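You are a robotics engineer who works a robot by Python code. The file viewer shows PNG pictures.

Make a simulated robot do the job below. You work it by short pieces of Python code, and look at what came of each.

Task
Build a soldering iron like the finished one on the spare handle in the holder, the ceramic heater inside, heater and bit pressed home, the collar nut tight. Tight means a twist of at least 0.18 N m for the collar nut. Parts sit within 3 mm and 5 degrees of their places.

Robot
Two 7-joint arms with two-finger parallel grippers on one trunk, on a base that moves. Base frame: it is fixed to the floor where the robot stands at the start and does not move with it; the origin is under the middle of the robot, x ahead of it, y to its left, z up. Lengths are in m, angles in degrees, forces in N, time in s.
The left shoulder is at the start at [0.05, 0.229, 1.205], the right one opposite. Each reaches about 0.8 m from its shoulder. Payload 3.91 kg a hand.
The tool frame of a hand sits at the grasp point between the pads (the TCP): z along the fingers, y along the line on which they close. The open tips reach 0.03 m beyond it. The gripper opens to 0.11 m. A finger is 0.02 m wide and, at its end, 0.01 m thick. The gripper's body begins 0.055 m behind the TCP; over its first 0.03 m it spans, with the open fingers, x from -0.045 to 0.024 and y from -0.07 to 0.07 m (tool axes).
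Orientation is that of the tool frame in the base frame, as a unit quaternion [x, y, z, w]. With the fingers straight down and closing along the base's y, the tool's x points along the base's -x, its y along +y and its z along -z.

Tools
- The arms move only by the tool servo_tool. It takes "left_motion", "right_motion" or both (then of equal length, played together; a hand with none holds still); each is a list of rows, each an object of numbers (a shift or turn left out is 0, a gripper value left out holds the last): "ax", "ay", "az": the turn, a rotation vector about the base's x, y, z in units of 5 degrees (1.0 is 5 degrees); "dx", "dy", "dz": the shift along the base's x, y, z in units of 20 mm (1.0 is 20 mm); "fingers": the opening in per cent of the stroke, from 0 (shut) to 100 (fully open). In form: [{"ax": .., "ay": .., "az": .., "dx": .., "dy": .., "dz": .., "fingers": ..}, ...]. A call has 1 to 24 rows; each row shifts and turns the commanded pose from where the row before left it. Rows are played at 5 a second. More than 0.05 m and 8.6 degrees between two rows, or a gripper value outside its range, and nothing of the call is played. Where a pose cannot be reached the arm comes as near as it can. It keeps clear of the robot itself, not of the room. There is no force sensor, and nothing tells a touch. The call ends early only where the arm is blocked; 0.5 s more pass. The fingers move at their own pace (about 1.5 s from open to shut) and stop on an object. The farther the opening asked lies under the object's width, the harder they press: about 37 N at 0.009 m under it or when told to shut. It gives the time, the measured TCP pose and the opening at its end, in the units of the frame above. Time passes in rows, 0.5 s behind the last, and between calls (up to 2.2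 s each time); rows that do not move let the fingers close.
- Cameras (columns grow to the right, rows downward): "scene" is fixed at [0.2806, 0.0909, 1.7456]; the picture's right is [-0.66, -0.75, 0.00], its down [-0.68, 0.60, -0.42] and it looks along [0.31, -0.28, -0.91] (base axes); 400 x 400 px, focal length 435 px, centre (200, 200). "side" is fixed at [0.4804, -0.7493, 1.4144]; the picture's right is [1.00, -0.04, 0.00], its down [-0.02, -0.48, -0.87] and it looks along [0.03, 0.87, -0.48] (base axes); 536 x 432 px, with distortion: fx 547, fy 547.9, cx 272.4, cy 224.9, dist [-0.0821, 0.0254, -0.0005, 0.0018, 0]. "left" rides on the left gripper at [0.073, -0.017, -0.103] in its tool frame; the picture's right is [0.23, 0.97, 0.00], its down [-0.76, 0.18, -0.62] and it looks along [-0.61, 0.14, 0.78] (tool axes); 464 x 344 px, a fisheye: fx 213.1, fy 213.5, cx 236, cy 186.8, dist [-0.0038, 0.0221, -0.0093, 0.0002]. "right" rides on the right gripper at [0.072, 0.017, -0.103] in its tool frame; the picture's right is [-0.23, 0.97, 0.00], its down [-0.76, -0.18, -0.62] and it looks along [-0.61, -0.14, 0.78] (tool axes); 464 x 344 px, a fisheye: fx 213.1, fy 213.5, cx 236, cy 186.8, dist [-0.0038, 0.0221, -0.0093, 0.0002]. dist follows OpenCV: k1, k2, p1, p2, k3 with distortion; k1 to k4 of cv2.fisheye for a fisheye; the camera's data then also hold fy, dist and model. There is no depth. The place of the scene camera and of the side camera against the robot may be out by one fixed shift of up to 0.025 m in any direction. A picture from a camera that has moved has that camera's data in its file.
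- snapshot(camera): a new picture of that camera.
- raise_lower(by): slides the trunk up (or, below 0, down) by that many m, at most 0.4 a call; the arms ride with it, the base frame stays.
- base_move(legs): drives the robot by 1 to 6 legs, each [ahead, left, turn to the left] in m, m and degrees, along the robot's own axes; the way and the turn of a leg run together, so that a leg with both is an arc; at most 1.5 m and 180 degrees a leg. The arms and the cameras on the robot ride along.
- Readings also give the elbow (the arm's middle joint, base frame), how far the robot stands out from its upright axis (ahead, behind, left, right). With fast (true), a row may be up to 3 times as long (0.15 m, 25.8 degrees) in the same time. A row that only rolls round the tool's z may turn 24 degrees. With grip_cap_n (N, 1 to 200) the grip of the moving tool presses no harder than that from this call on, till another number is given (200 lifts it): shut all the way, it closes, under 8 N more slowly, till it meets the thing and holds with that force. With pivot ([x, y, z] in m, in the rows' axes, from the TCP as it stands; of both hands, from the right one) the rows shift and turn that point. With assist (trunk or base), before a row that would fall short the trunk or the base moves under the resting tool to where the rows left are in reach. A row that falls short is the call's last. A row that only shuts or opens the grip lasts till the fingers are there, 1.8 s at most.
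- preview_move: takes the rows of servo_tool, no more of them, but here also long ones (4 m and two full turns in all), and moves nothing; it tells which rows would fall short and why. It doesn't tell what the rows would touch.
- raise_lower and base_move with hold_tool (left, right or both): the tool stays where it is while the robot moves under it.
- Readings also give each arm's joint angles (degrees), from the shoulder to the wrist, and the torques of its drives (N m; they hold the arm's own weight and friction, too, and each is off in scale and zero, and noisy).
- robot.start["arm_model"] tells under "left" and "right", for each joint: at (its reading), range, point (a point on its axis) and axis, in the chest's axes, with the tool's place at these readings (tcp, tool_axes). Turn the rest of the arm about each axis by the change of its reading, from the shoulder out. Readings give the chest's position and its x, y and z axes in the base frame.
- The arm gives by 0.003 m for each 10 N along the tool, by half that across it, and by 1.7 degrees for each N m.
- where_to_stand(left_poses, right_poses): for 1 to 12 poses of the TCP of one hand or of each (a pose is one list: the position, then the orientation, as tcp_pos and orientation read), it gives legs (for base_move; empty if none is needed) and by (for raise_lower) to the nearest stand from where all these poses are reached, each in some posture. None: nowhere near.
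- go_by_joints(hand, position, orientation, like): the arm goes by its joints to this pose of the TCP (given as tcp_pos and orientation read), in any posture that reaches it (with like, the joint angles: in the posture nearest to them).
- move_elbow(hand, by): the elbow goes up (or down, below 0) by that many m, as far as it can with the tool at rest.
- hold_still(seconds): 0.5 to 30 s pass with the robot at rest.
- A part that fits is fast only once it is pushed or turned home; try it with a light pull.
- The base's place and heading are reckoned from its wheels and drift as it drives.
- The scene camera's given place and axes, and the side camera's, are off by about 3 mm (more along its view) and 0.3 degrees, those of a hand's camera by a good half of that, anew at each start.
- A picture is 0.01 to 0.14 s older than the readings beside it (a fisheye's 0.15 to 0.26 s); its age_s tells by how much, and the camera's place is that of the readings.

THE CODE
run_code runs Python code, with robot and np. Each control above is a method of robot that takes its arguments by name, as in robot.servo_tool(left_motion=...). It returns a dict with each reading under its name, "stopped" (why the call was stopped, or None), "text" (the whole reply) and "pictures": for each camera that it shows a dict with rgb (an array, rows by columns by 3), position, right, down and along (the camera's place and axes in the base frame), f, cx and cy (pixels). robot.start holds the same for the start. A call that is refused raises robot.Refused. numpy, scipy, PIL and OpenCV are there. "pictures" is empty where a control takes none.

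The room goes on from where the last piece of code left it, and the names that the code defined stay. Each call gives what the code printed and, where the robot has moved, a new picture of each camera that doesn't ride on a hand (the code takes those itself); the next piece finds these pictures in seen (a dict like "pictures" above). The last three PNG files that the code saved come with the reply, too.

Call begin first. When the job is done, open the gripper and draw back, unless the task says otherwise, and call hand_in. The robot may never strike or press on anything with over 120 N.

Request:
begin()

```text
The code runs in /workdir/runs/start0.
time_s: 0.0
left_tcp_pos: [0.3477, 0.0633, 1.156]
left_orientation: [-0.001, 1.0, -0.001, -0.001]
left_gripper_width: 0.1101
left_joint angles: [107.2, 28.0, -81.3, 113.5, 110.9, -98.8, 88.4]
left_joint torques: [12.28, -0.34, 6.4, -1.53, -0.15, 0.0, 0.0]
left_elbow: [0.3184, 0.3559, 1.293]
right_tcp_pos: [0.3093, -0.1718, 1.1585]
right_orientation: [-0.001, 1.0, 0.0, 0.0]
right_gripper_width: 0.1101
right_joint angles: [99.7, 49.0, -68.3, 128.4, -66.0, 108.0, -95.5]
right_joint torques: [10.51, 0.1, 3.2, -2.05, 0.09, -0.25, 0.04]
right_elbow: [0.2623, -0.4527, 1.2503]
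trunk travel left (down, up): [-0.425, 0.078]
robot x, y, heading: [0.0001, -0.0017, 0.2]
stands out: [0.396, 0.295, 0.417, 0.518]
chest position: [0.0003, -0.0003, 1.2058]
chest axes: [[1.0, 0.0, 0.0], [0.0, 1.0, 0.0], [0.0, 0.0, 1.0]]
at 0 s; pictures: scene, side
```

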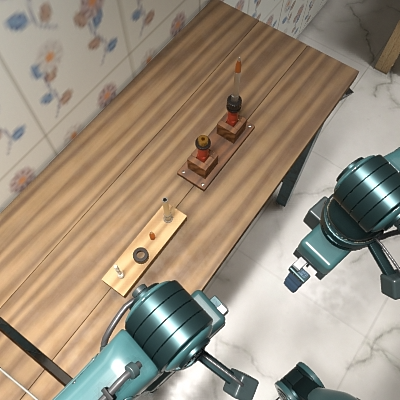

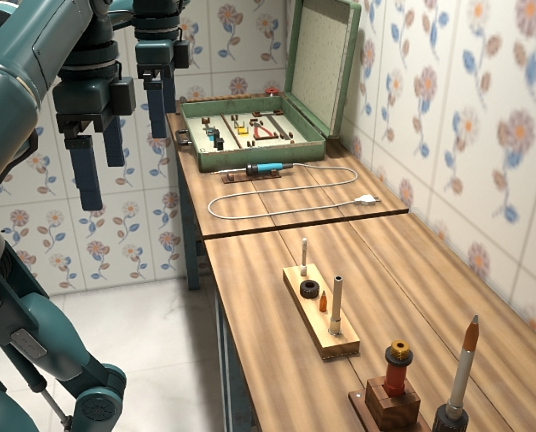

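```python
import numpy as np, cv2
from PIL import Image
print(robot.start.keys())
for k,v in robot.start.items():
    if k not in('pictures','text'): print(k,v)
for c,p in robot.start['pictures'].items():
    print(c,{k:v for k,v in p.items() if k!='rgb'})
def save(name,rgb,box=None,s=3):
    im=Image.fromarray(rgb)
    if box: im=im.crop(box)
    im=im.resize((int(im.width*s),int(im.height*s)),Image.BICUBIC); im.save(name)
P=robot.start['pictures']
save('a.png',P['scene']['rgb'],(90,40,290,310),4)
save('b.png',P['side']['rgb'],(260,220,536,432),4)
```

```text
dict_keys(['stopped', 'text', 'time_s', 'left_tcp_pos', 'left_orientation', 'left_gripper_width', 'left_joint angles', 'left_joint torques', 'left_elbow', 'right_tcp_pos', 'right_orientation', 'right_gripper_width', 'right_joint angles', 'right_joint torques', 'right_elbow', 'trunk travel left (down, up)', 'robot x, y, heading', 'stands out', 'chest position', 'chest axes', 'pictures', 'arm_model'])
stopped None
time_s 0.0
left_tcp_pos [0.3477, 0.0633, 1.156]
left_orientation [-0.001, 1.0, -0.001, -0.001]
left_gripper_width 0.1101
left_joint angles [107.2, 28.0, -81.3, 113.5, 110.9, -98.8, 88.4]
left_joint torques [12.28, -0.34, 6.4, -1.53, -0.15, 0.0, 0.0]
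left_elbow [0.3184, 0.3559, 1.293]
right_tcp_pos [0.3093, -0.1718, 1.1585]
right_orientation [-0.001, 1.0, 0.0, 0.0]
right_gripper_width 0.1101
right_joint angles [99.7, 49.0, -68.3, 128.4, -66.0, 108.0, -95.5]
right_joint torques [10.51, 0.1, 3.2, -2.05, 0.09, -0.25, 0.04]
right_elbow [0.2623, -0.4527, 1.2503]
trunk travel left (down, up) [-0.425, 0.078]
robot x, y, heading [0.0001, -0.0017, 0.2]
stands out [0.396, 0.295, 0.417, 0.518]
chest position [0.0003, -0.0003, 1.2058]
chest axes [[1.0, 0.0, 0.0], [0.0, 1.0, 0.0], [0.0, 0.0, 1.0]]
arm_model {'left': {'at': [107.19, 28.04, -81.3, 113.48, 110.86, -98.84, 88.35], 'range': [[-66.0, 170.0], [-23.0, 147.0], [-147.0, 147.0], [2.0, 144.0], [-164.0, 164.0], [-115.0, 115.0], [-172.0, 172.0]], 'point': [[0.05, 0.1646, 0.0], [0.05, 0.229, 0.0], [0.1284, 0.2727, 0.0243], [0.3194, 0.3573, 0.0865], [0.3409, 0.2641, 0.1084], [0.3471, 0.0627, 0.1399], [0.3471, 0.0626, 0.0849]], 'axis': [[0.0, -1.0, 0.0], [-0.2955, 0.0, 0.9553], [-0.8432, -0.47, -0.2609], [0.36, -0.1335, -0.9233], [-0.0301, 0.9875, -0.1545], [-0.9995, -0.0305, 0.0003], [0.0003, 0.0008, 1.0]], 'slides': [False, False, False, False, False, False, False], 'tcp': [0.347, 0.0625, -0.0501], 'tool_axes': [[-1.0, -0.0017, 0.0003], [-0.0017, 1.0, -0.0008], [-0.0003, -0.0008, -1.0]]}, 'right': {'at': [99.74, 48.97, -68.33, 128.41, -66.0, 108.0, -95.46], 'range': [[-66.0, 170.0], [-23.0, 147.0], [-147.0, 147.0], [2.0, 144.0], [-164.0, 164.0], [-115.0, 115.0], [-172.0, 172.0]], 'point': [[0.05, -0.1646, 0.0], [0.05, -0.229, 0.0], [0.1102, -0.2992, 0.0103], [0.2631, -0.4507, 0.0441], [0.2898, -0.364, 0.0815], [0.3082, -0.1709, 0.1445], [0.3082, -0.1709, 0.0895]], 'axis': [[0.0, -1.0, 0.0], [0.1691, 0.0, -0.9856], [0.6469, -0.7544, 0.111], [-0.4317, -0.2424, 0.8688], [0.0906, 0.9467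, 0.3091], [-0.9955, 0.0952, 0.0], [0.0, 0.0001, -1.0]], 'slides': [False, False, False, False, False, False, False], 'tcp': [0.3082, -0.1709, -0.0455], 'tool_axes': [[-1.0, 0.0001, 0.0], [0.0001, 1.0, 0.0001], [0.0, 0.0001, -1.0]]}}
scene {'position': array([0.2806, 0.0909, 1.7456]), 'right': array([-0.6648, -0.747 ,  0.    ]), 'down': array([-0.6786,  0.6039, -0.4181]), 'along': array([ 0.3123, -0.2779, -0.9084]), 'f': 435.3, 'cx': 200.0, 'cy': 200.0, 'age_s': 0.087}
right {'position': array([ 0.2359, -0.1532,  1.2633]), 'right': array([2.275e-01, 9.738e-01, 5.000e-04]), 'down': array([ 0.7615, -0.1782,  0.6232]), 'along': array([ 0.607 , -0.1414, -0.782 ]), 'f': 213.1, 'cx': 236.0, 'cy': 186.8, 'fy': 213.5, 'dist': array([-0.0038,  0.0221, -0.0093,  0.0002]), 'model': 'fisheye', 'age_s': 0.203}
left {'position': array([0.2737, 0.0454, 1.2584]), 'right': array([-0.2288,  0.9734, -0.0011]), 'down': array([0.7616, 0.1797, 0.6227]), 'along': array([ 0.6064,  0.1417, -0.7825]), 'f': 213.1, 'cx': 236.0, 'cy': 186.8, 'fy': 213.5, 'dist': array([-0.0038,  0.0221, -0.0093,  0.0002]), 'model': 'fisheye', 'age_s': 0.17}
side {'position': array([ 0.4804, -0.7493,  1.4144]), 'right': array([ 0.9994, -0.0353,  0.    ]), 'down': array([-0.0171, -0.4845, -0.8746]), 'along': array([ 0.0309,  0.8741, -0.4848]), 'f': 547.0, 'cx': 272.4, 'cy': 224.9, 'fy': 547.9, 'dist': array([-0.0821,  0.0254, -0.0005,  0.0018,  0.    ]), 'model': 'radial', 'age_s': 0.097}
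at 0 s; pictures: a.png, b.png
```

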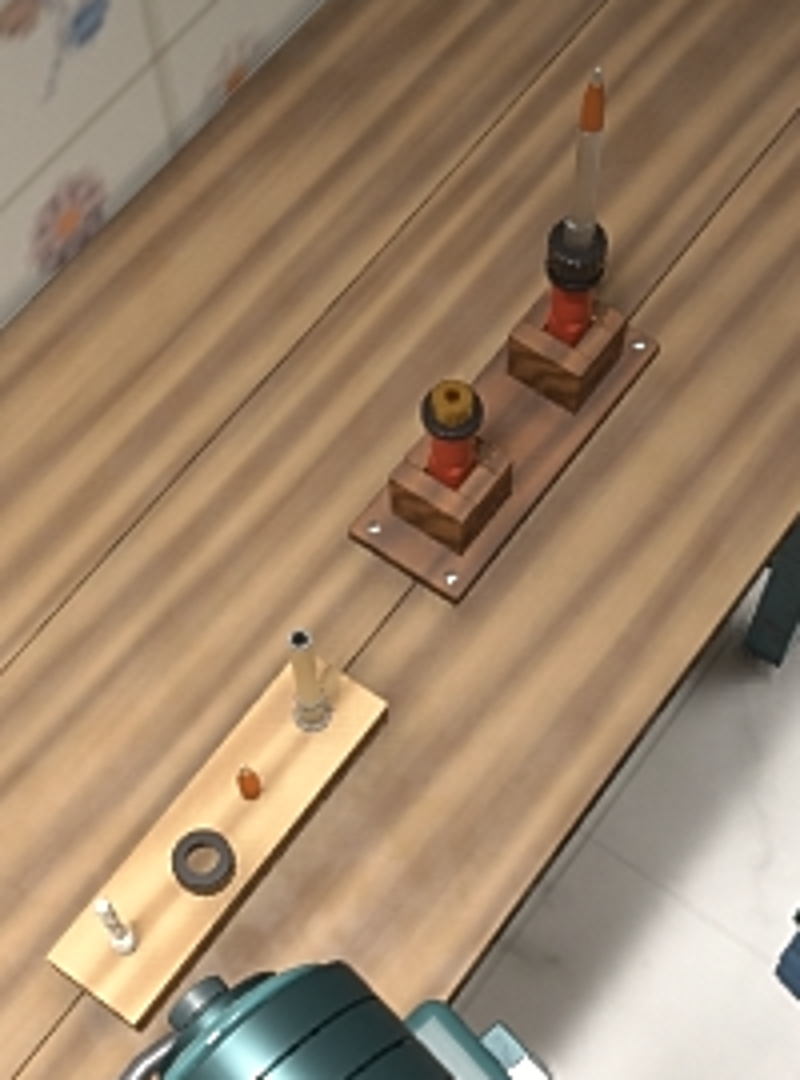

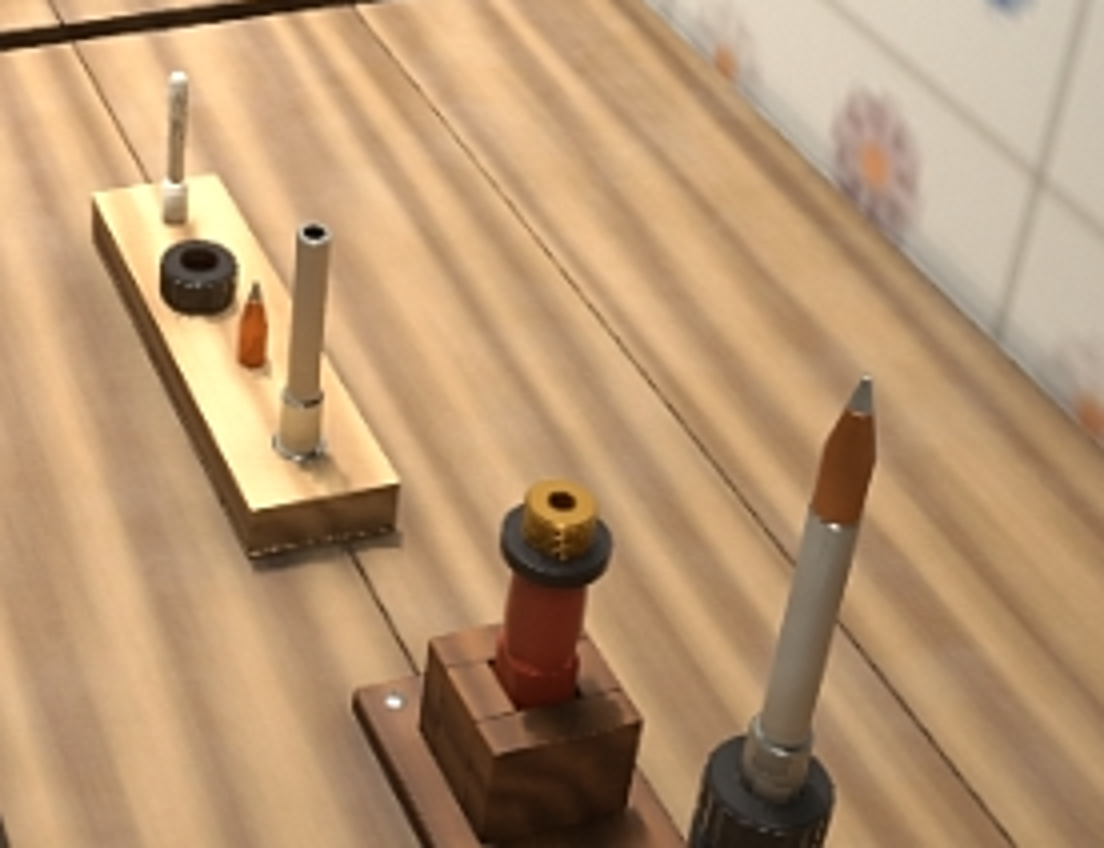

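```python
from scipy.spatial.transform import Rotation as Rot
def camK(p): return np.array([[p['f'],0,p['cx']],[0,p.get('fy',p['f']),p['cy']],[0,0,1.]])
def camR(p):
    M=np.array([p['right'],p['down'],p['along']],float)
    U,_,Vt=np.linalg.svd(M); return U@Vt
def ray(p,u,v):
    K=camK(p); pt=np.array([[[u,v]]],float)
    m=p.get('model')
    if m=='fisheye': n=cv2.fisheye.undistortPoints(pt,K,np.array(p['dist'],float))[0,0]
    elif m: n=cv2.undistortPoints(pt,K,np.array(p['dist'],float))[0,0]
    else: n=[(u-p['cx'])/p['f'],(v-p['cy'])/p['f']]
    d=camR(p).T@np.array([n[0],n[1],1.]); return np.array(p['position'],float),d/np.linalg.norm(d)
def proj(p,X):
    X=np.atleast_2d(np.array(X,float)); c=(X-p['position'])@camR(p).T
    K=camK(p); m=p.get('model')
    if m=='fisheye':
        r=np.hypot(c[:,0],c[:,1]); th=np.arctan2(r,c[:,2]); k=p['dist']
        td=th*(1+k[0]*th**2+k[1]*th**4+k[2]*th**6+k[3]*th**8); s=td/np.maximum(r,1e-12)
        o=np.stack([K[0,0]*c[:,0]*s+K[0,2],K[1,1]*c[:,1]*s+K[1,2]],1)
    else:
        o=cv2.projectPoints(c.reshape(-1,1,3),np.zeros(3),np.zeros(3),K,np.array(p['dist'],float) if m else None)[0][:,0]
    return o if len(o)>1 else o[0]
def tri(obs):
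    A=np.zeros((3,3));b=np.zeros(3);rs=[]
    for p,u,v in obs:
        o,d=ray(p,u,v); M=np.eye(3)-np.outer(d,d); A+=M;b+=M@o;rs.append((o,M))
    X=np.linalg.solve(A,b); return X,[round(float(np.linalg.norm(M@(X-o))),4) for o,M in rs]
def onz(p,u,v,z):
    o,d=ray(p,u,v); return o+d*(z-o[2])/d[2]
np.set_printoptions(precision=4,suppress=True,linewidth=160)
sc=lambda x,y:(P['scene'],90+x/4-.5,40+y/4-.5)
sd=lambda x,y:(P['side'],260+x/4-.5,220+y/4-.5)
for n,a,b in [('heater top',(102,905),(178,76)),('heater bot',(123,945),(174,217)),('nut top',(202,857),(198,258)),('bit top',(245,770),(256,283)),('bit bot',(250,792),(251,361)),('sleeve top',(299,638),(313,233)),('sleeve bot',(313,716),(299,446)),('handle top',(453,395),(561,499)),('iron tip',(598,69),(867,377)),('tray c1',(387,706),(249,511)),('tray c2',(49,957),(217,175)),('screw',(374,528),(0,0)),('screw',(451,578),(394,702))]:
    print(n,*tri([sc(*a),sd(*b)]))
save('a.png',P['left']['rgb'],None,2);save('b.png',P['right']['rgb'],None,2)
```

```text
heater top [0.5628 0.057  0.9394] [0.0003, 0.0003]
heater bot [0.5637 0.0586 0.8659] [0.0002, 0.0002]
nut top [0.5681 0.0008 0.884 ] [0.0002, 0.0002]
bit top [ 0.5854 -0.0429  0.9018] [0.0014, 0.0014]
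bit bot [ 0.5863 -0.0431  0.8635] [0.0001, 0.0001]
sleeve top [ 0.5983 -0.097   0.9632] [0.0, 0.0]
sleeve bot [ 0.5983 -0.0967  0.8633] [0.0007, 0.0007]
handle top [ 0.6525 -0.2472  0.9665] [0.0008, 0.0008]
iron tip [ 0.6793 -0.3629  1.1028] [0.0015, 0.0015]
tray c1 [ 0.5756 -0.1311  0.862 ] [0.0001, 0.0001]
tray c2 [0.5851 0.0909 0.8662] [0.001, 0.001]
screw [ 0.5218 -0.125   1.0937] [0.0392, 0.0392]
screw [ 0.6166 -0.2147  0.848 ] [0.0005, 0.0005]
at 0 s; pictures: a.png, b.png
```

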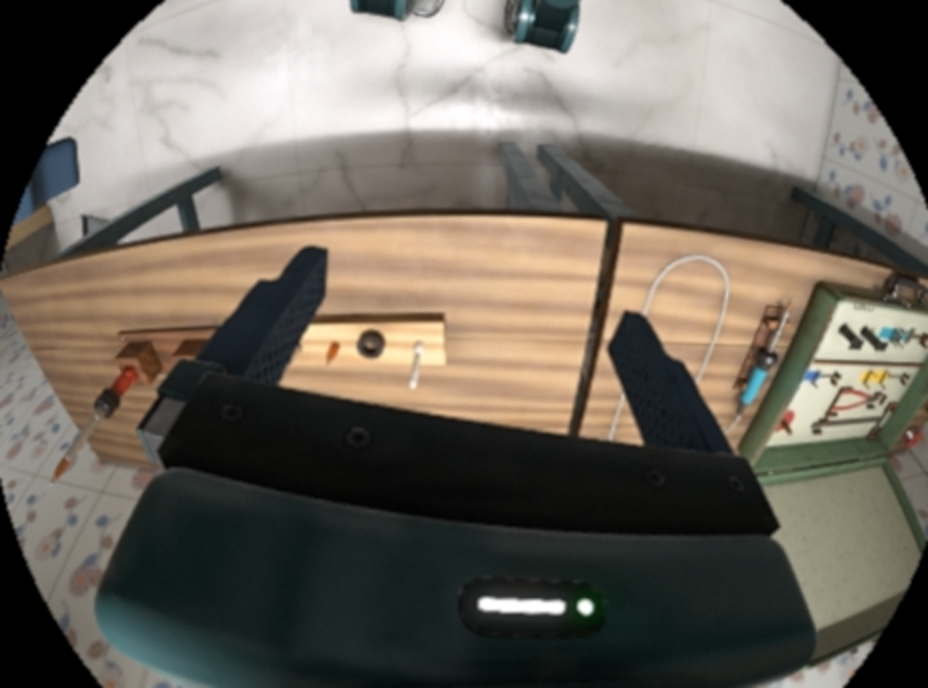

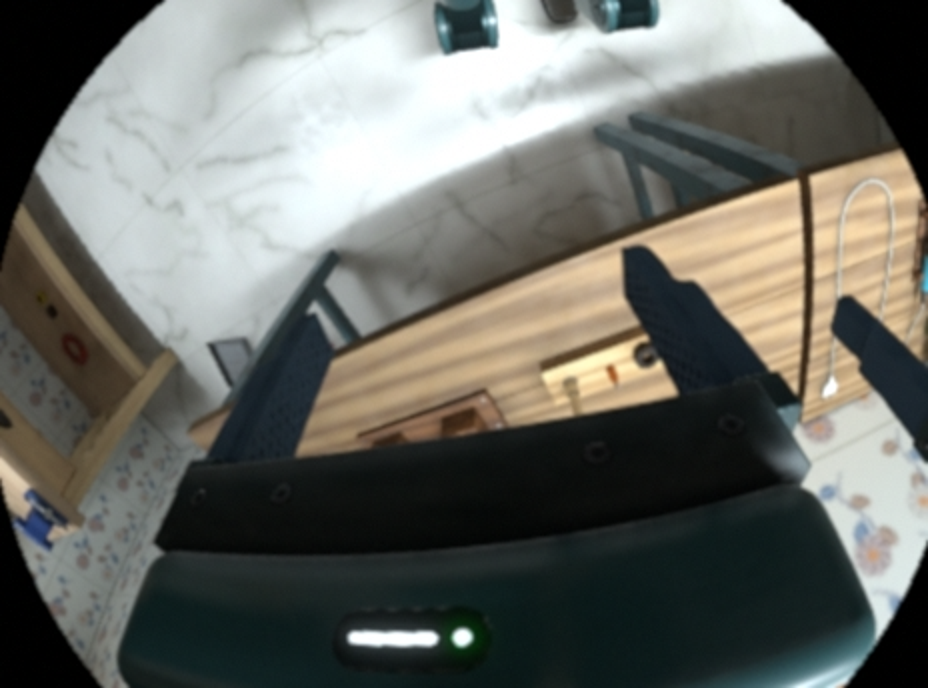

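```python
S={'r':robot.start}
def upd(r):
    S['r']=r
    if r.get('stopped'): print('STOPPED',r['stopped'])
    return r
def pose(h):
    r=S['r']; return np.array(r[h+'_tcp_pos'],float),Rot.from_quat(r[h+'_orientation'])
def mkrows(dp,drv,step=0.03,astep=6,n=None,fingers=None):
    if n is None: n=int(max(1,np.ceil(np.linalg.norm(dp)/step-1e-9),np.ceil(np.degrees(np.linalg.norm(drv))/astep-1e-9)))
    a=np.degrees(drv)/5/n; d=np.array(dp)/0.02/n
    row=dict(ax=float(a[0]),ay=float(a[1]),az=float(a[2]),dx=float(d[0]),dy=float(d[1]),dz=float(d[2]))
    if fingers is not None: row['fingers']=float(fingers)
    return [dict(row) for _ in range(n)]
def play(h,rows,**kw):
    for i in range(0,len(rows),24):
        r=upd(robot.servo_tool(**{h+'_motion':rows[i:i+24]},**kw))
        if r.get('stopped'): break
    return r
def goto(h,p=None,R=None,step=0.03,astep=6,fingers=None,**kw):
    p0,R0=pose(h)
    p=p0 if p is None else np.array(p,float); R=R0 if R is None else R
    r=play(h,mkrows(p-p0,(R*R0.inv()).as_rotvec(),step,astep,fingers=fingers),**kw)
    p1,R1=pose(h)
    print(h,'at',p1,'err mm',(p1-p)*1000,'deg',np.degrees((R1*R.inv()).as_rotvec()).round(2),'w',r[h+'_gripper_width'])
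    return r
def prev(h,p,R):
    p0,R0=pose(h)
    rows=mkrows(np.array(p)-p0,(R*R0.inv()).as_rotvec(),0.05,12)
    return robot.preview_move(**{h+'_motion':rows})['text']
DOWN=Rot.from_quat([0,1,0,0])
def ori(yaw=0,tilt=0):
    # yaw about z; tilt>0: fingers point ahead (away from the camera side), camera goes under; tilt<0: camera on top
    return Rot.from_euler('z',yaw,degrees=True)*Rot.from_euler('y',-tilt,degrees=True)*DOWN
def snap(c):
    r=robot.snapshot(camera=c); return r['pictures'][c]
print(ori(0,30).as_matrix())
print(prev('right',[0.60,-0.10,1.06],ori(0,0)))
print(prev('left',[0.56,0.058,1.0],ori(0,0)))
print(robot.snapshot(camera='right')['text'])
```

```text
[[-0.866  0.     0.5  ]
 [ 0.     1.     0.   ]
 [-0.5    0.    -0.866]]
every row is in reach
every row is in reach
taken
at 0 s; pictures: scene, side
```

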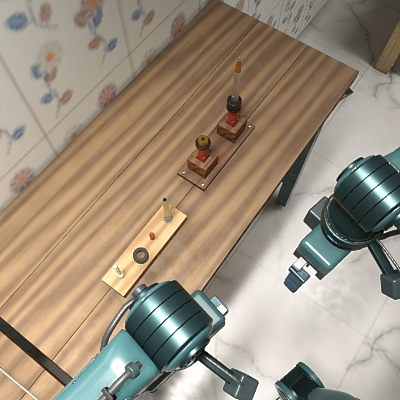

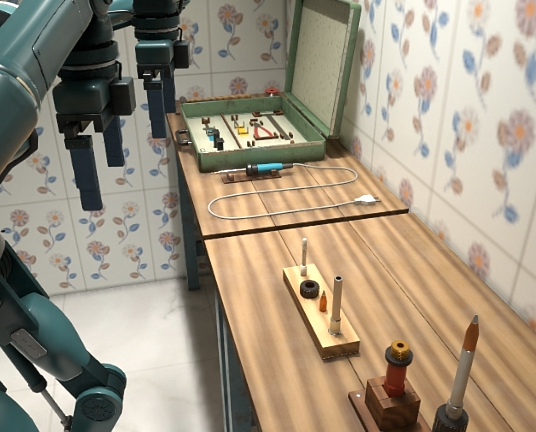

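```python
goto('left',[0.56,0.03,1.06],ori(0,0))
L1=snap('left'); save('a.png',L1['rgb'],None,2.5)
print(S['r']['text'])
```

```text
left at [0.5581 0.0264 1.0552] err mm [-1.9 -3.6 -4.8] deg [0.   0.23 0.11] w 0.1101
time_s: 2.1
left_tcp_pos: [0.5581, 0.0264, 1.0552]
left_orientation: [-0.001, 1.0, 0.0, -0.002]
left_gripper_width: 0.1101
left_joint angles: [94.0, 7.9, -89.8, 59.9, 93.2, -92.7, 52.2]
left_joint torques: [17.32, 0.46, 6.22, 0.04, -0.22, 0.1, 0.07]
left_elbow: [0.357, 0.2526, 1.2308]
right_tcp_pos: [0.3093, -0.1717, 1.1586]
right_orientation: [-0.001, 1.0, 0.0, 0.0]
right_gripper_width: 0.1101
right_joint angles: [99.3, 49.1, -68.6, 128.8, -66.6, 107.6, -95.5]
right_joint torques: [10.25, 0.29, 3.29, -2.11, 0.08, -0.29, 0.03]
right_elbow: [0.2642, -0.4531, 1.2487]
left joints allow a turn about the tool's z of: [220.0, -120.0]
trunk travel left (down, up): [-0.425, 0.078]
robot x, y, heading: [0.0001, -0.0017, 0.2]
stands out: [0.607, 0.295, 0.314, 0.518]
chest position: [0.0009, -0.0001, 1.2095]
chest axes: [[1.0, 0.0, 0.0001], [0.0, 1.0, 0.0], [-0.0001, 0.0, 1.0]]
at 2 s; pictures: scene, side, a.png
```

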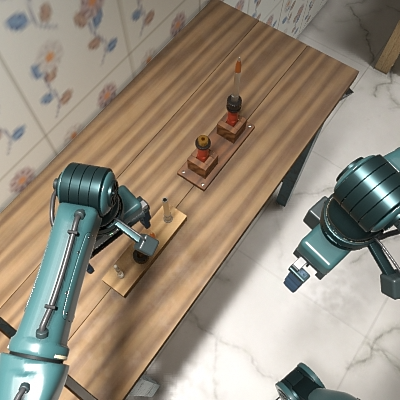

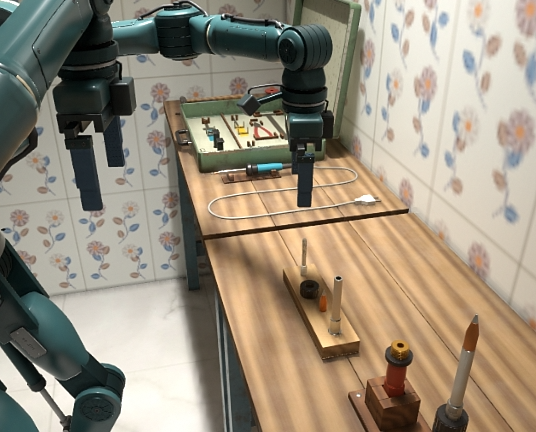

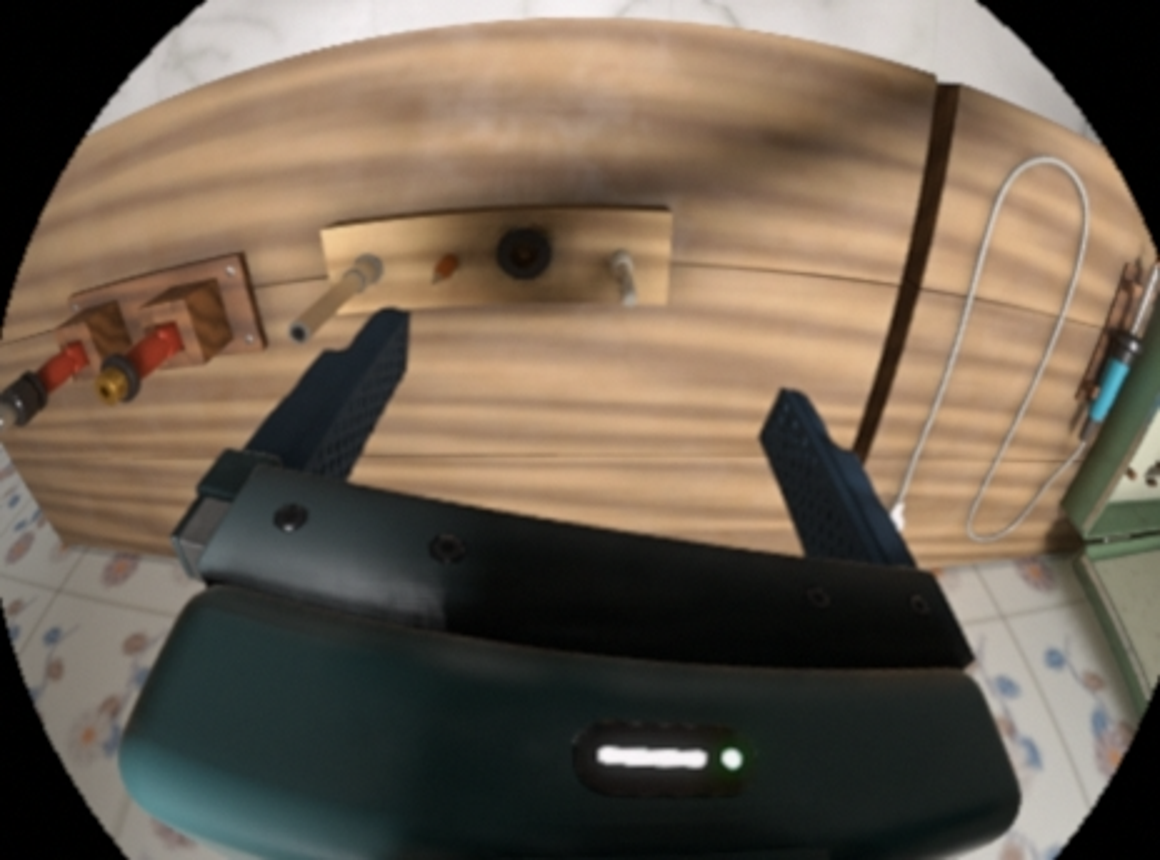

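```python
r=upd(robot.hold_still(seconds=1.0)); print(pose('left')[0], r['chest position'])
L1=snap('left'); print({k:v for k,v in L1.items() if k!='rgb'})
pts={'heater top':[0.5628,0.057,0.9394],'heater bot':[0.5637,0.0586,0.8659],'nut':[0.5681,0.0008,0.884],'bit':[0.5854,-0.0429,0.9018],'sl top':[0.5983,-0.097,0.9632],'sl bot':[0.5983,-0.097,0.8633],'handle':[0.6525,-0.2472,0.9665]}
from PIL import ImageDraw
def show(name,p,box=None,s=3,marks=(),lines=(),gain=None,grid=False):
    rgb=p['rgb']
    if gain: rgb=(255*(rgb/255.)**gain).astype(np.uint8)
    if box is None: box=(0,0,rgb.shape[1],rgb.shape[0])
    box=tuple(int(b) for b in box)
    im=Image.fromarray(rgb).crop(box); im=im.resize((int(im.width*s),int(im.height*s)),Image.BICUBIC)
    d=ImageDraw.Draw(im)
    T=lambda uv:((uv[0]+.5-box[0])*s,(uv[1]+.5-box[1])*s)
    for X in marks:
        x,y=T(proj(p,X)); d.line([x-5,y,x+5,y],fill=(0,255,0)); d.line([x,y-5,x,y+5],fill=(0,255,0))
    for Ln in lines:
        uv=proj(p,Ln); d.line([T(q) for q in uv],fill=(0,255,255))
    if grid:
        g=10 if s>=5 else 20
        for u in range((box[0]//g+1)*g,box[2],g):
            x,_=T((u,0)); d.line([x,0,x,8],fill=(255,255,0)); d.text((x-8,9),str(u),fill=(255,255,0))
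        for v in range((box[1]//g+1)*g,box[3],g):
            _,y=T((0,v)); d.line([0,y,8,y],fill=(255,255,0)); d.text((10,y-5),str(v),fill=(255,255,0))
    if name: im.save(name)
    return im
show('a.png',L1,(20,60,290,180),4.5,marks=pts.values(),grid=True)
```

```text
[0.5577 0.0265 1.0555] [0.001, -0.0001, 1.2095]
{'position': array([0.4844, 0.0101, 1.1593]), 'right': array([-0.2288,  0.9735, -0.0001]), 'down': array([0.7617, 0.1791, 0.6226]), 'along': array([ 0.6061,  0.1424, -0.7825]), 'f': 213.1, 'cx': 236.0, 'cy': 186.8, 'fy': 213.5, 'dist': array([-0.0038,  0.0221, -0.0093,  0.0002]), 'model': 'fisheye', 'age_s': 0.162}
at 3 s; pictures: scene, side, a.png
```

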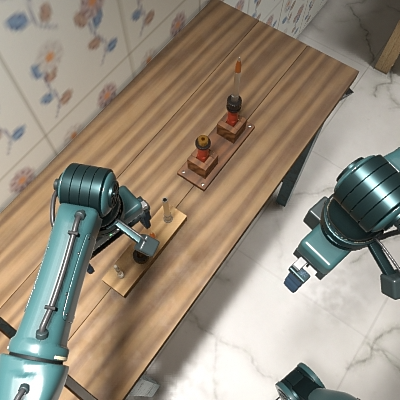

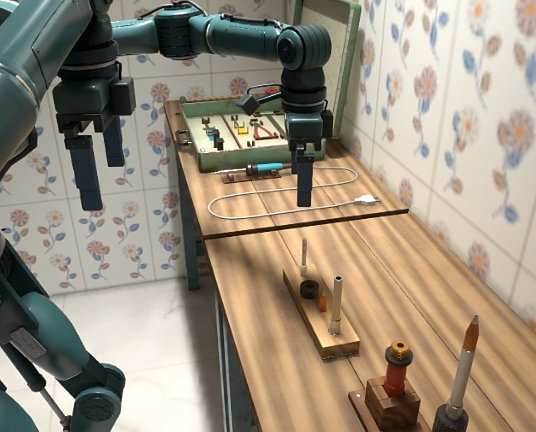

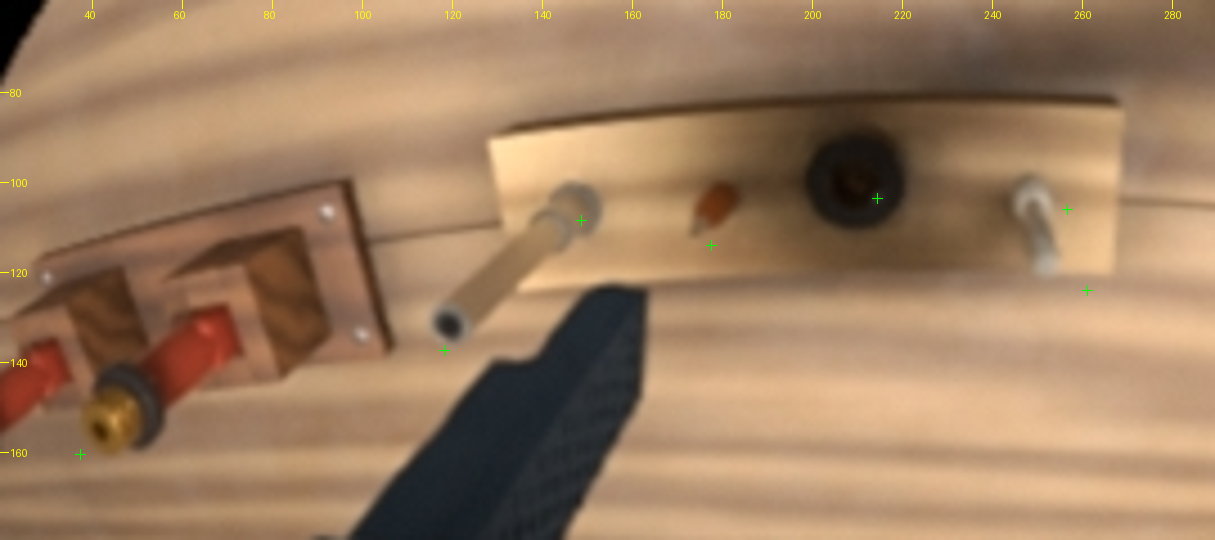

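```python
V=[]
def view(h):
    p=dict(snap(h)); p['tcp'],p['R']=pose(h); p['cam']=h; V.append(p); return p
view('left')
for p,yw,tl in [([0.60,0.03,1.02],0,0),([0.59,0.0,1.02],-45,0),([0.58,0.03,1.02],-90,0),([0.58,0.03,1.02],40,0),([0.52,0.0,1.0],0,30)]:
    goto('left',p,ori(yw,tl)); view('left')
ims=[show(None,v,(0,0,464,240),1.6) for v in V]
def sheet(name,ims,cols=2):
    w=max(i.width for i in ims);h=max(i.height for i in ims); rows=(len(ims)+cols-1)//cols
    o=Image.new('RGB',(w*cols,h*rows))
    for k,i in enumerate(ims): o.paste(i,((k%cols)*w,(k//cols)*h))
    o.save(name)
sheet('a.png',ims)
```

```text
left at [0.5984 0.0346 1.0221] err mm [-1.6  4.6  2.1] deg [0.   0.11 0.  ] w 0.1101
left at [ 0.5919 -0.0023  1.0211] err mm [ 1.9 -2.3  1.1] deg [-0.45 -0.19  0.23] w 0.1101
left at [0.5806 0.0317 1.021 ] err mm [0.6 1.7 1. ] deg [ 0.16 -0.49 -0.  ] w 0.1101
left at [0.5819 0.029  1.0196] err mm [ 1.9 -1.  -0.4] deg [ 0.08 -0.22  0.24] w 0.1101
left at [ 0.5183 -0.0002  0.9991] err mm [-1.7 -0.2 -0.9] deg [-0.24  0.09 -0.42] w 0.1101
at 15 s; pictures: scene, side, a.png
```

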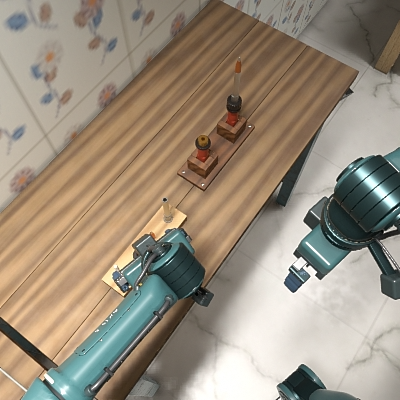

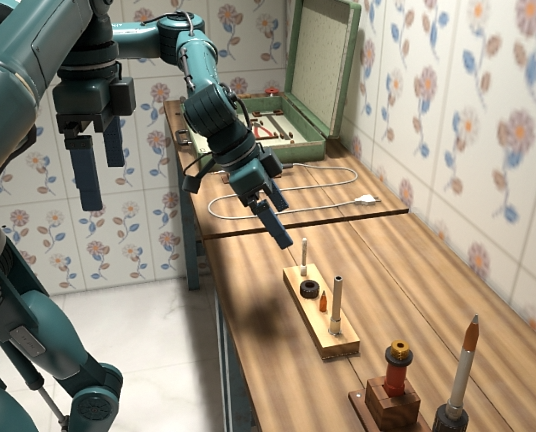

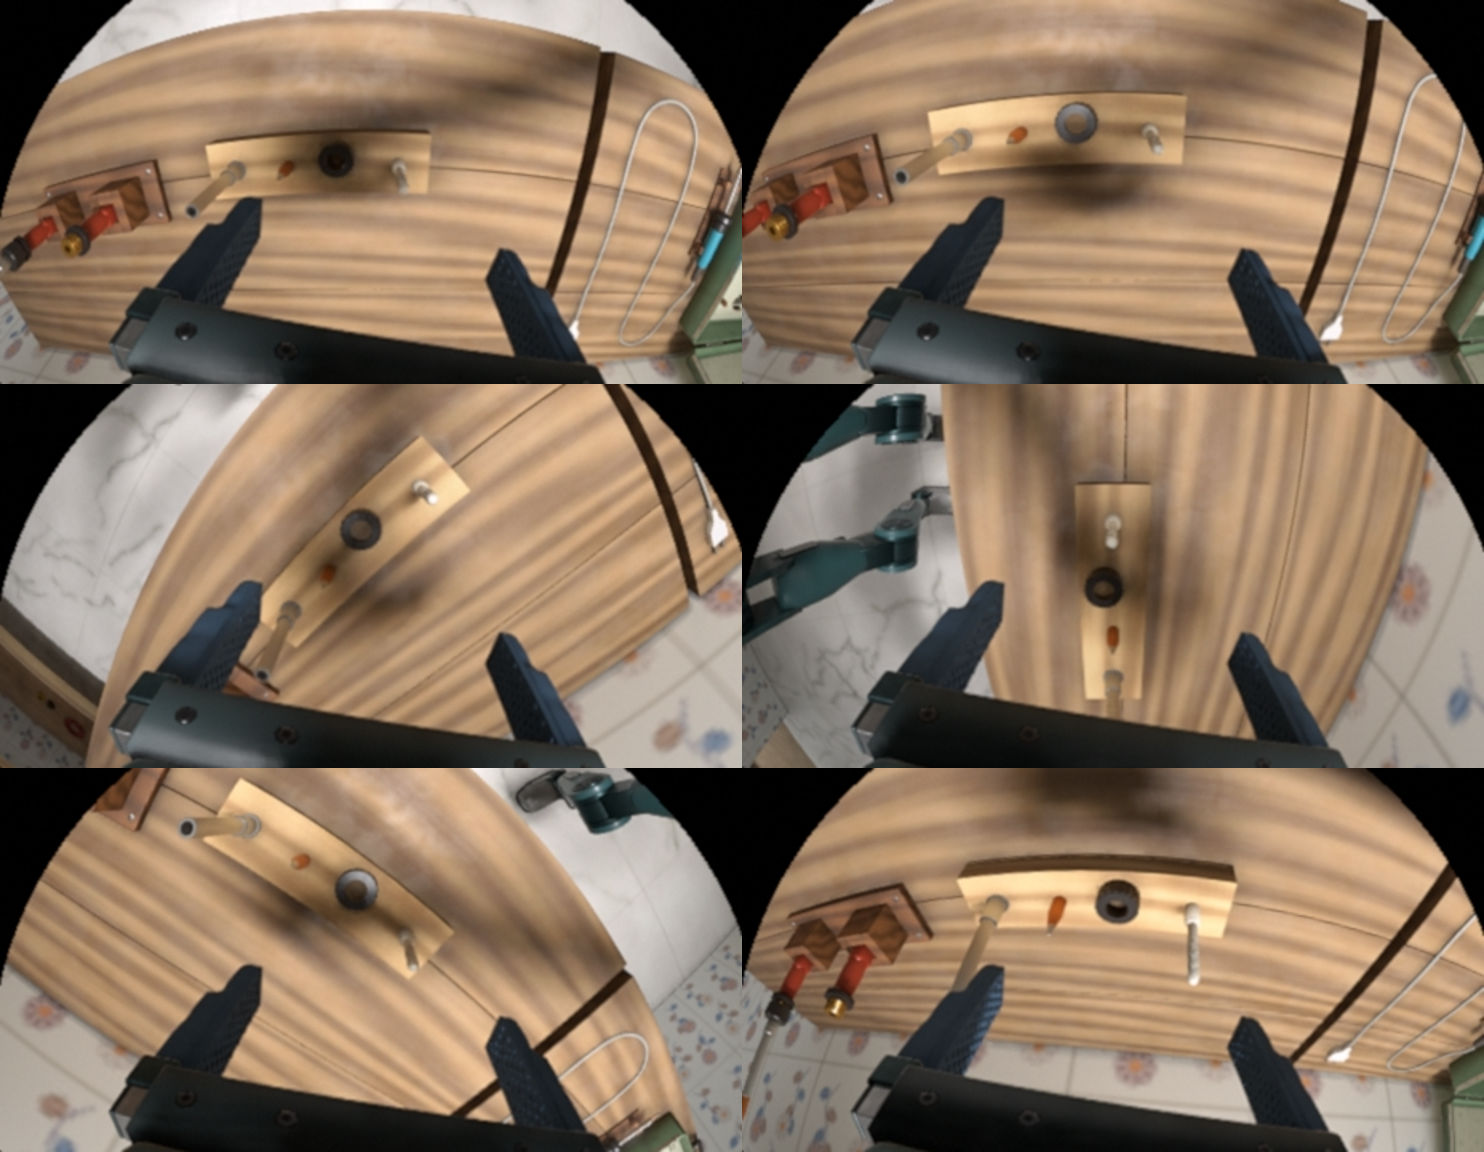

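```python
from scipy.optimize import least_squares
AM=robot.start['arm_model']
def fk(h,q,full=False):
    m=AM[h]; R=np.eye(3); t=np.zeros(3); pts=[]
    for i in range(7):
        a=np.array(m['axis'][i]); a=a/np.linalg.norm(a); p=np.array(m['point'][i])
        pts.append(R@p+t)
        Ri=Rot.from_rotvec(a*np.radians(q[i]-m['at'][i])).as_matrix()
        t=t+R@(p-Ri@p); R=R@Ri
    p=R@np.array(m['tcp'])+t; Rt=R@np.array(m['tool_axes']).T
    return (p,Rt,pts) if full else (p,Rt)
r=S['r']; p,Rt=fk('left',r['left_joint angles']); print(p+r['chest position'],r['left_tcp_pos'])
def ik(h,p,R,chest,q0):
    rg=np.array(AM[h]['range']); lo,hi=rg[:,0]+3,rg[:,1]-3
    mid=(lo+hi)/2
    def f(q):
        pp,RR=fk(h,q); return np.r_[(pp+chest-p)*1000,np.degrees(Rot.from_matrix(RR@R.as_matrix().T).as_rotvec())*3,(q-q0)*0.002]
    s=least_squares(f,np.clip(q0,lo+.1,hi-.1),bounds=(lo,hi)); return s.x,np.linalg.norm(s.fun[:6])
for u,v in [(120,25),(230,7),(370,28)]: print('edge',onz(V[0],u,v,0.825))
H=np.array([0.648,-0.25,0.95])
for chest in ([0,0,1.205],[0.12,-0.05,1.205],[0.15,-0.15,1.205]):
  for h in('right','left'):
    q=np.array(AM[h]['at']); out=[]
    for yw in range(45,-136,-15):
        R=ori(yw,45); p=H-R.apply([0,0,0.02])
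        q,e=ik(h,p,R,np.array(chest),q); out.append((yw,round(e)))
    print(chest,h,out)
```

```text
[ 0.5186 -0.0015  0.999 ] [0.5183, -0.0002, 0.9991]
edge [ 0.4753 -0.1753  0.825 ]
edge [ 0.4318 -0.0109  0.825 ]
edge [0.3823 0.2042 0.825 ]
[0, 0, 1.205] right [(45, 40), (30, 6), (15, 0), (0, 0), (-15, 0), (-30, 0), (-45, 0), (-60, 0), (-75, 0), (-90, 6), (-105, 31), (-120, 53), (-135, 72)]
[0, 0, 1.205] left [(45, 142), (30, 117), (15, 93), (0, 70), (-15, 49), (-30, 34), (-45, 27), (-60, 30), (-75, 43), (-90, 62), (-105, 84), (-120, 108), (-135, 132)]
[0.12, -0.05, 1.205] right [(45, 2), (30, 0), (15, 0), (0, 0), (-15, 0), (-30, 0), (-45, 0), (-60, 0), (-75, 0), (-90, 0), (-105, 0), (-120, 0), (-135, 1)]
[0.12, -0.05, 1.205] left [(45, 82), (30, 58), (15, 32), (0, 7), (-15, 0), (-30, 0), (-45, 0), (-60, 0), (-75, 0), (-90, 0), (-105, 0), (-120, 19), (-135, 44)]
[0.15, -0.15, 1.205] right [(45, 0), (30, 0), (15, 0), (0, 0), (-15, 0), (-30, 0), (-45, 0), (-60, 0), (-75, 0), (-90, 0), (-105, 0), (-120, 0), (-135, 5)]
[0.15, -0.15, 1.205] left [(45, 12), (30, 0), (15, 0), (0, 0), (-15, 0), (-30, 0), (-45, 0), (-60, 0), (-75, 0), (-90, 0), (-105, 0), (-120, 0), (-135, 0)]
at 15 s; pictures: none, as the robot has not moved
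```

```python
goto('left',[0.36,0.16,1.15],ori(0,0))
print(S['r']['stands out'])
for z in(0.0,0.06,0.12): print(z,onz(V[3],100,22,z),onz(V[3],98,103,z))
p=snap('left'); show('a.png',p,None,2,grid=True)
pr=snap('right'); show('b.png',pr,None,2,grid=True)
```

```text
left at [0.3588 0.1596 1.1497] err mm [-1.2 -0.4 -0.3] deg [-0.11  0.   -0.34] w 0.1101
[0.403, 0.295, 0.502, 0.518]
0.0 [-0.181   0.1605  0.    ] [-0.1797 -0.322   0.    ]
0.06 [-0.1413  0.1575  0.06  ] [-0.1401 -0.2993  0.06  ]
0.12 [-0.1016  0.1545  0.12  ] [-0.1005 -0.2765  0.12  ]
at 17 s; pictures: scene, side, a.png, b.png
```

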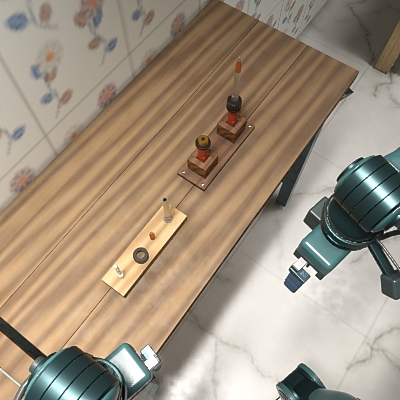

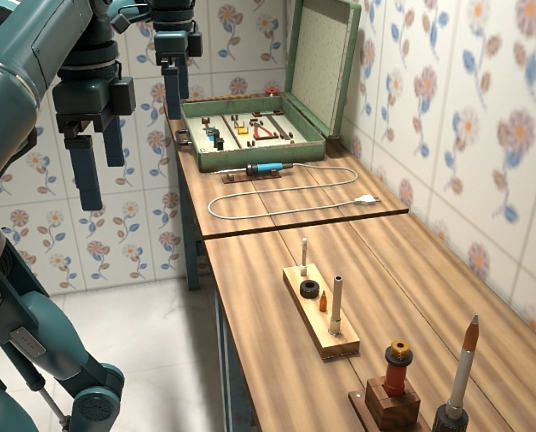

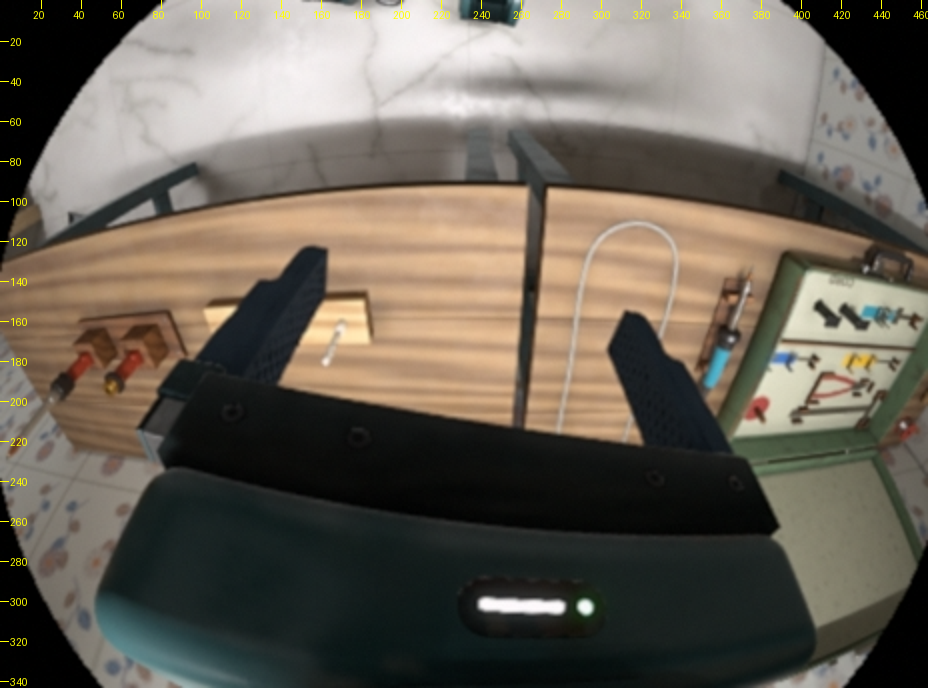

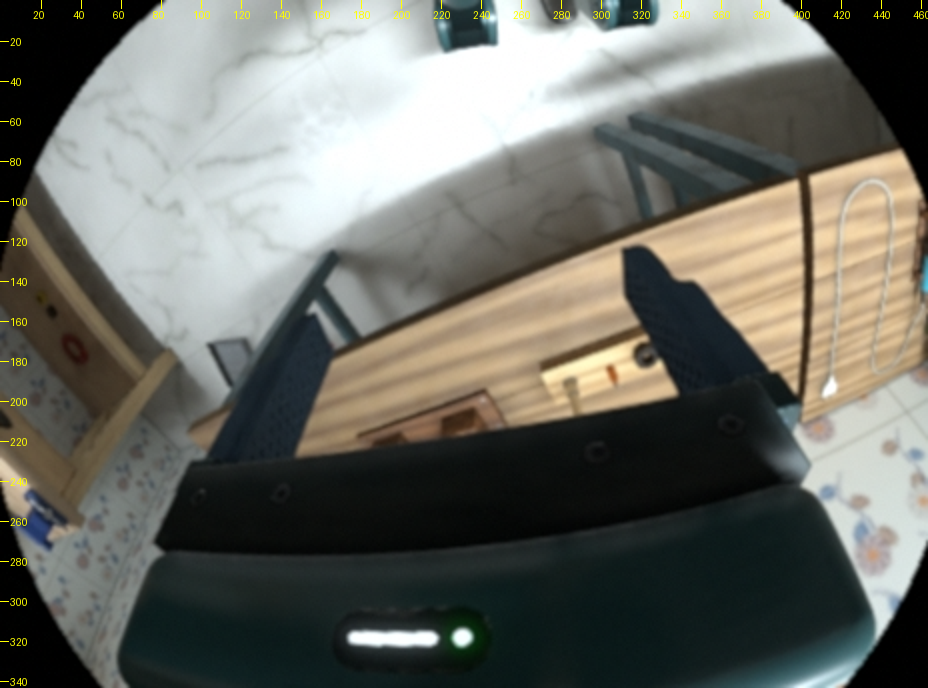

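```python
r=upd(robot.base_move(legs=[[0.12,-0.10,0]])); print(r['text'])
```

```text
time_s: 19.3
left_tcp_pos: [0.4787, 0.0595, 1.1499]
left_orientation: [0.001, 1.0, 0.0, -0.001]
left_gripper_width: 0.1101
left_joint angles: [103.7, 46.0, -79.8, 119.7, 108.6, -102.4, 76.2]
left_joint torques: [11.38, -1.12, 6.18, -1.54, -0.12, -0.02, 0.01]
left_elbow: [0.3886, 0.3384, 1.2686]
right_tcp_pos: [0.4289, -0.271, 1.1599]
right_orientation: [-0.002, 1.0, 0.0, 0.0]
right_gripper_width: 0.1101
right_joint angles: [98.4, 49.2, -68.3, 129.1, -67.2, 107.6, -95.4]
right_joint torques: [10.88, -0.11, 3.29, -1.93, 0.09, -0.27, 0.03]
right_elbow: [0.382, -0.5504, 1.2494]
trunk travel left (down, up): [-0.432, 0.071]
robot x, y, heading: [0.1222, -0.1045, 0.4]
stands out: [0.404, 0.295, 0.501, 0.519]
chest position: [0.1202, -0.1017, 1.2124]
chest axes: [[1.0, 0.0029, -0.0003], [-0.0029, 1.0, 0.0003], [0.0003, -0.0003, 1.0]]
at 19 s; pictures: scene, side
```

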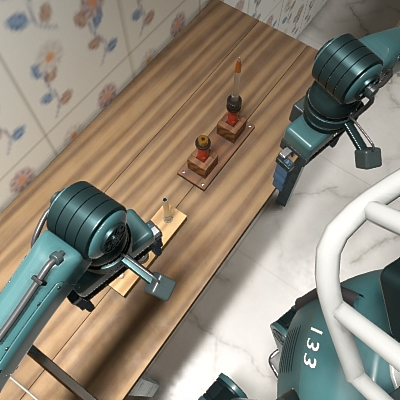

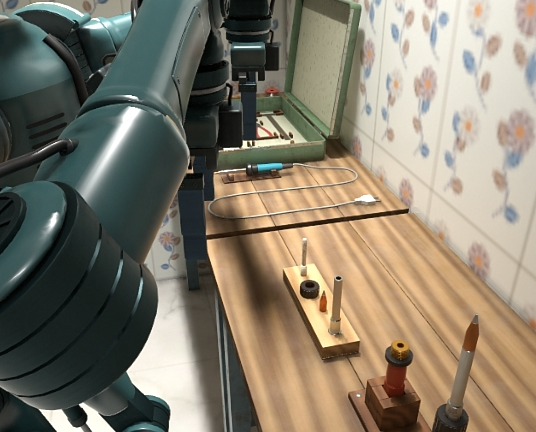

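```python
V0=V; V=[]
goto('left',[0.46,0.22,1.15],ori(0,0))
goto('right',[0.58,-0.10,1.12],ori(0,0))
for p,yw,tl in [([0.61,-0.04,1.01],0,0),([0.61,-0.04,1.01],60,0),([0.60,-0.06,1.01],-70,0),([0.64,-0.19,1.03],-70,0),([0.65,-0.23,1.02],0,0),([0.60,-0.24,0.99],0,35)]:
    goto('right',p,ori(yw,tl)); view('right')
sheet('a.png',[show(None,v,(0,0,464,240),1.6) for v in V])
print(S['r']['right_joint angles'],S['r']['right_elbow'])
```

```text
left at [0.4566 0.2217 1.1495] err mm [-3.4  1.7 -0.5] deg [-0.11  0.23 -0.23] w 0.1101
right at [ 0.5808 -0.0993  1.1201] err mm [0.8 0.7 0.1] deg [-0.11  0.23  0.11] w 0.1101
right at [ 0.6074 -0.04    1.0074] err mm [-2.6  0.  -2.6] deg [ 0.23  0.   -0.34] w 0.1101
right at [ 0.6117 -0.0408  1.0118] err mm [ 1.7 -0.8  1.8] deg [ 0.31 -0.08  0.41] w 0.1101
right at [ 0.6005 -0.0604  1.0091] err mm [ 0.5 -0.4 -0.9] deg [-0.12  0.23 -0.62] w 0.1101
right at [ 0.6418 -0.1897  1.0295] err mm [ 1.8  0.3 -0.5] deg [ 0.28 -0.2   0.11] w 0.1101
right at [ 0.6488 -0.2302  1.0198] err mm [-1.2 -0.2 -0.2] deg [-0.11 -0.23  0.46] w 0.1101
right at [ 0.5978 -0.2402  0.9905] err mm [-2.2 -0.2  0.5] deg [-0.04  0.09 -0.25] w 0.1101
[89.2, 42.9, -100.5, 120.8, -131.5, 76.1, -93.9] [0.4119, -0.5268, 1.1983]
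at 37 s; pictures: scene, side, a.png
```

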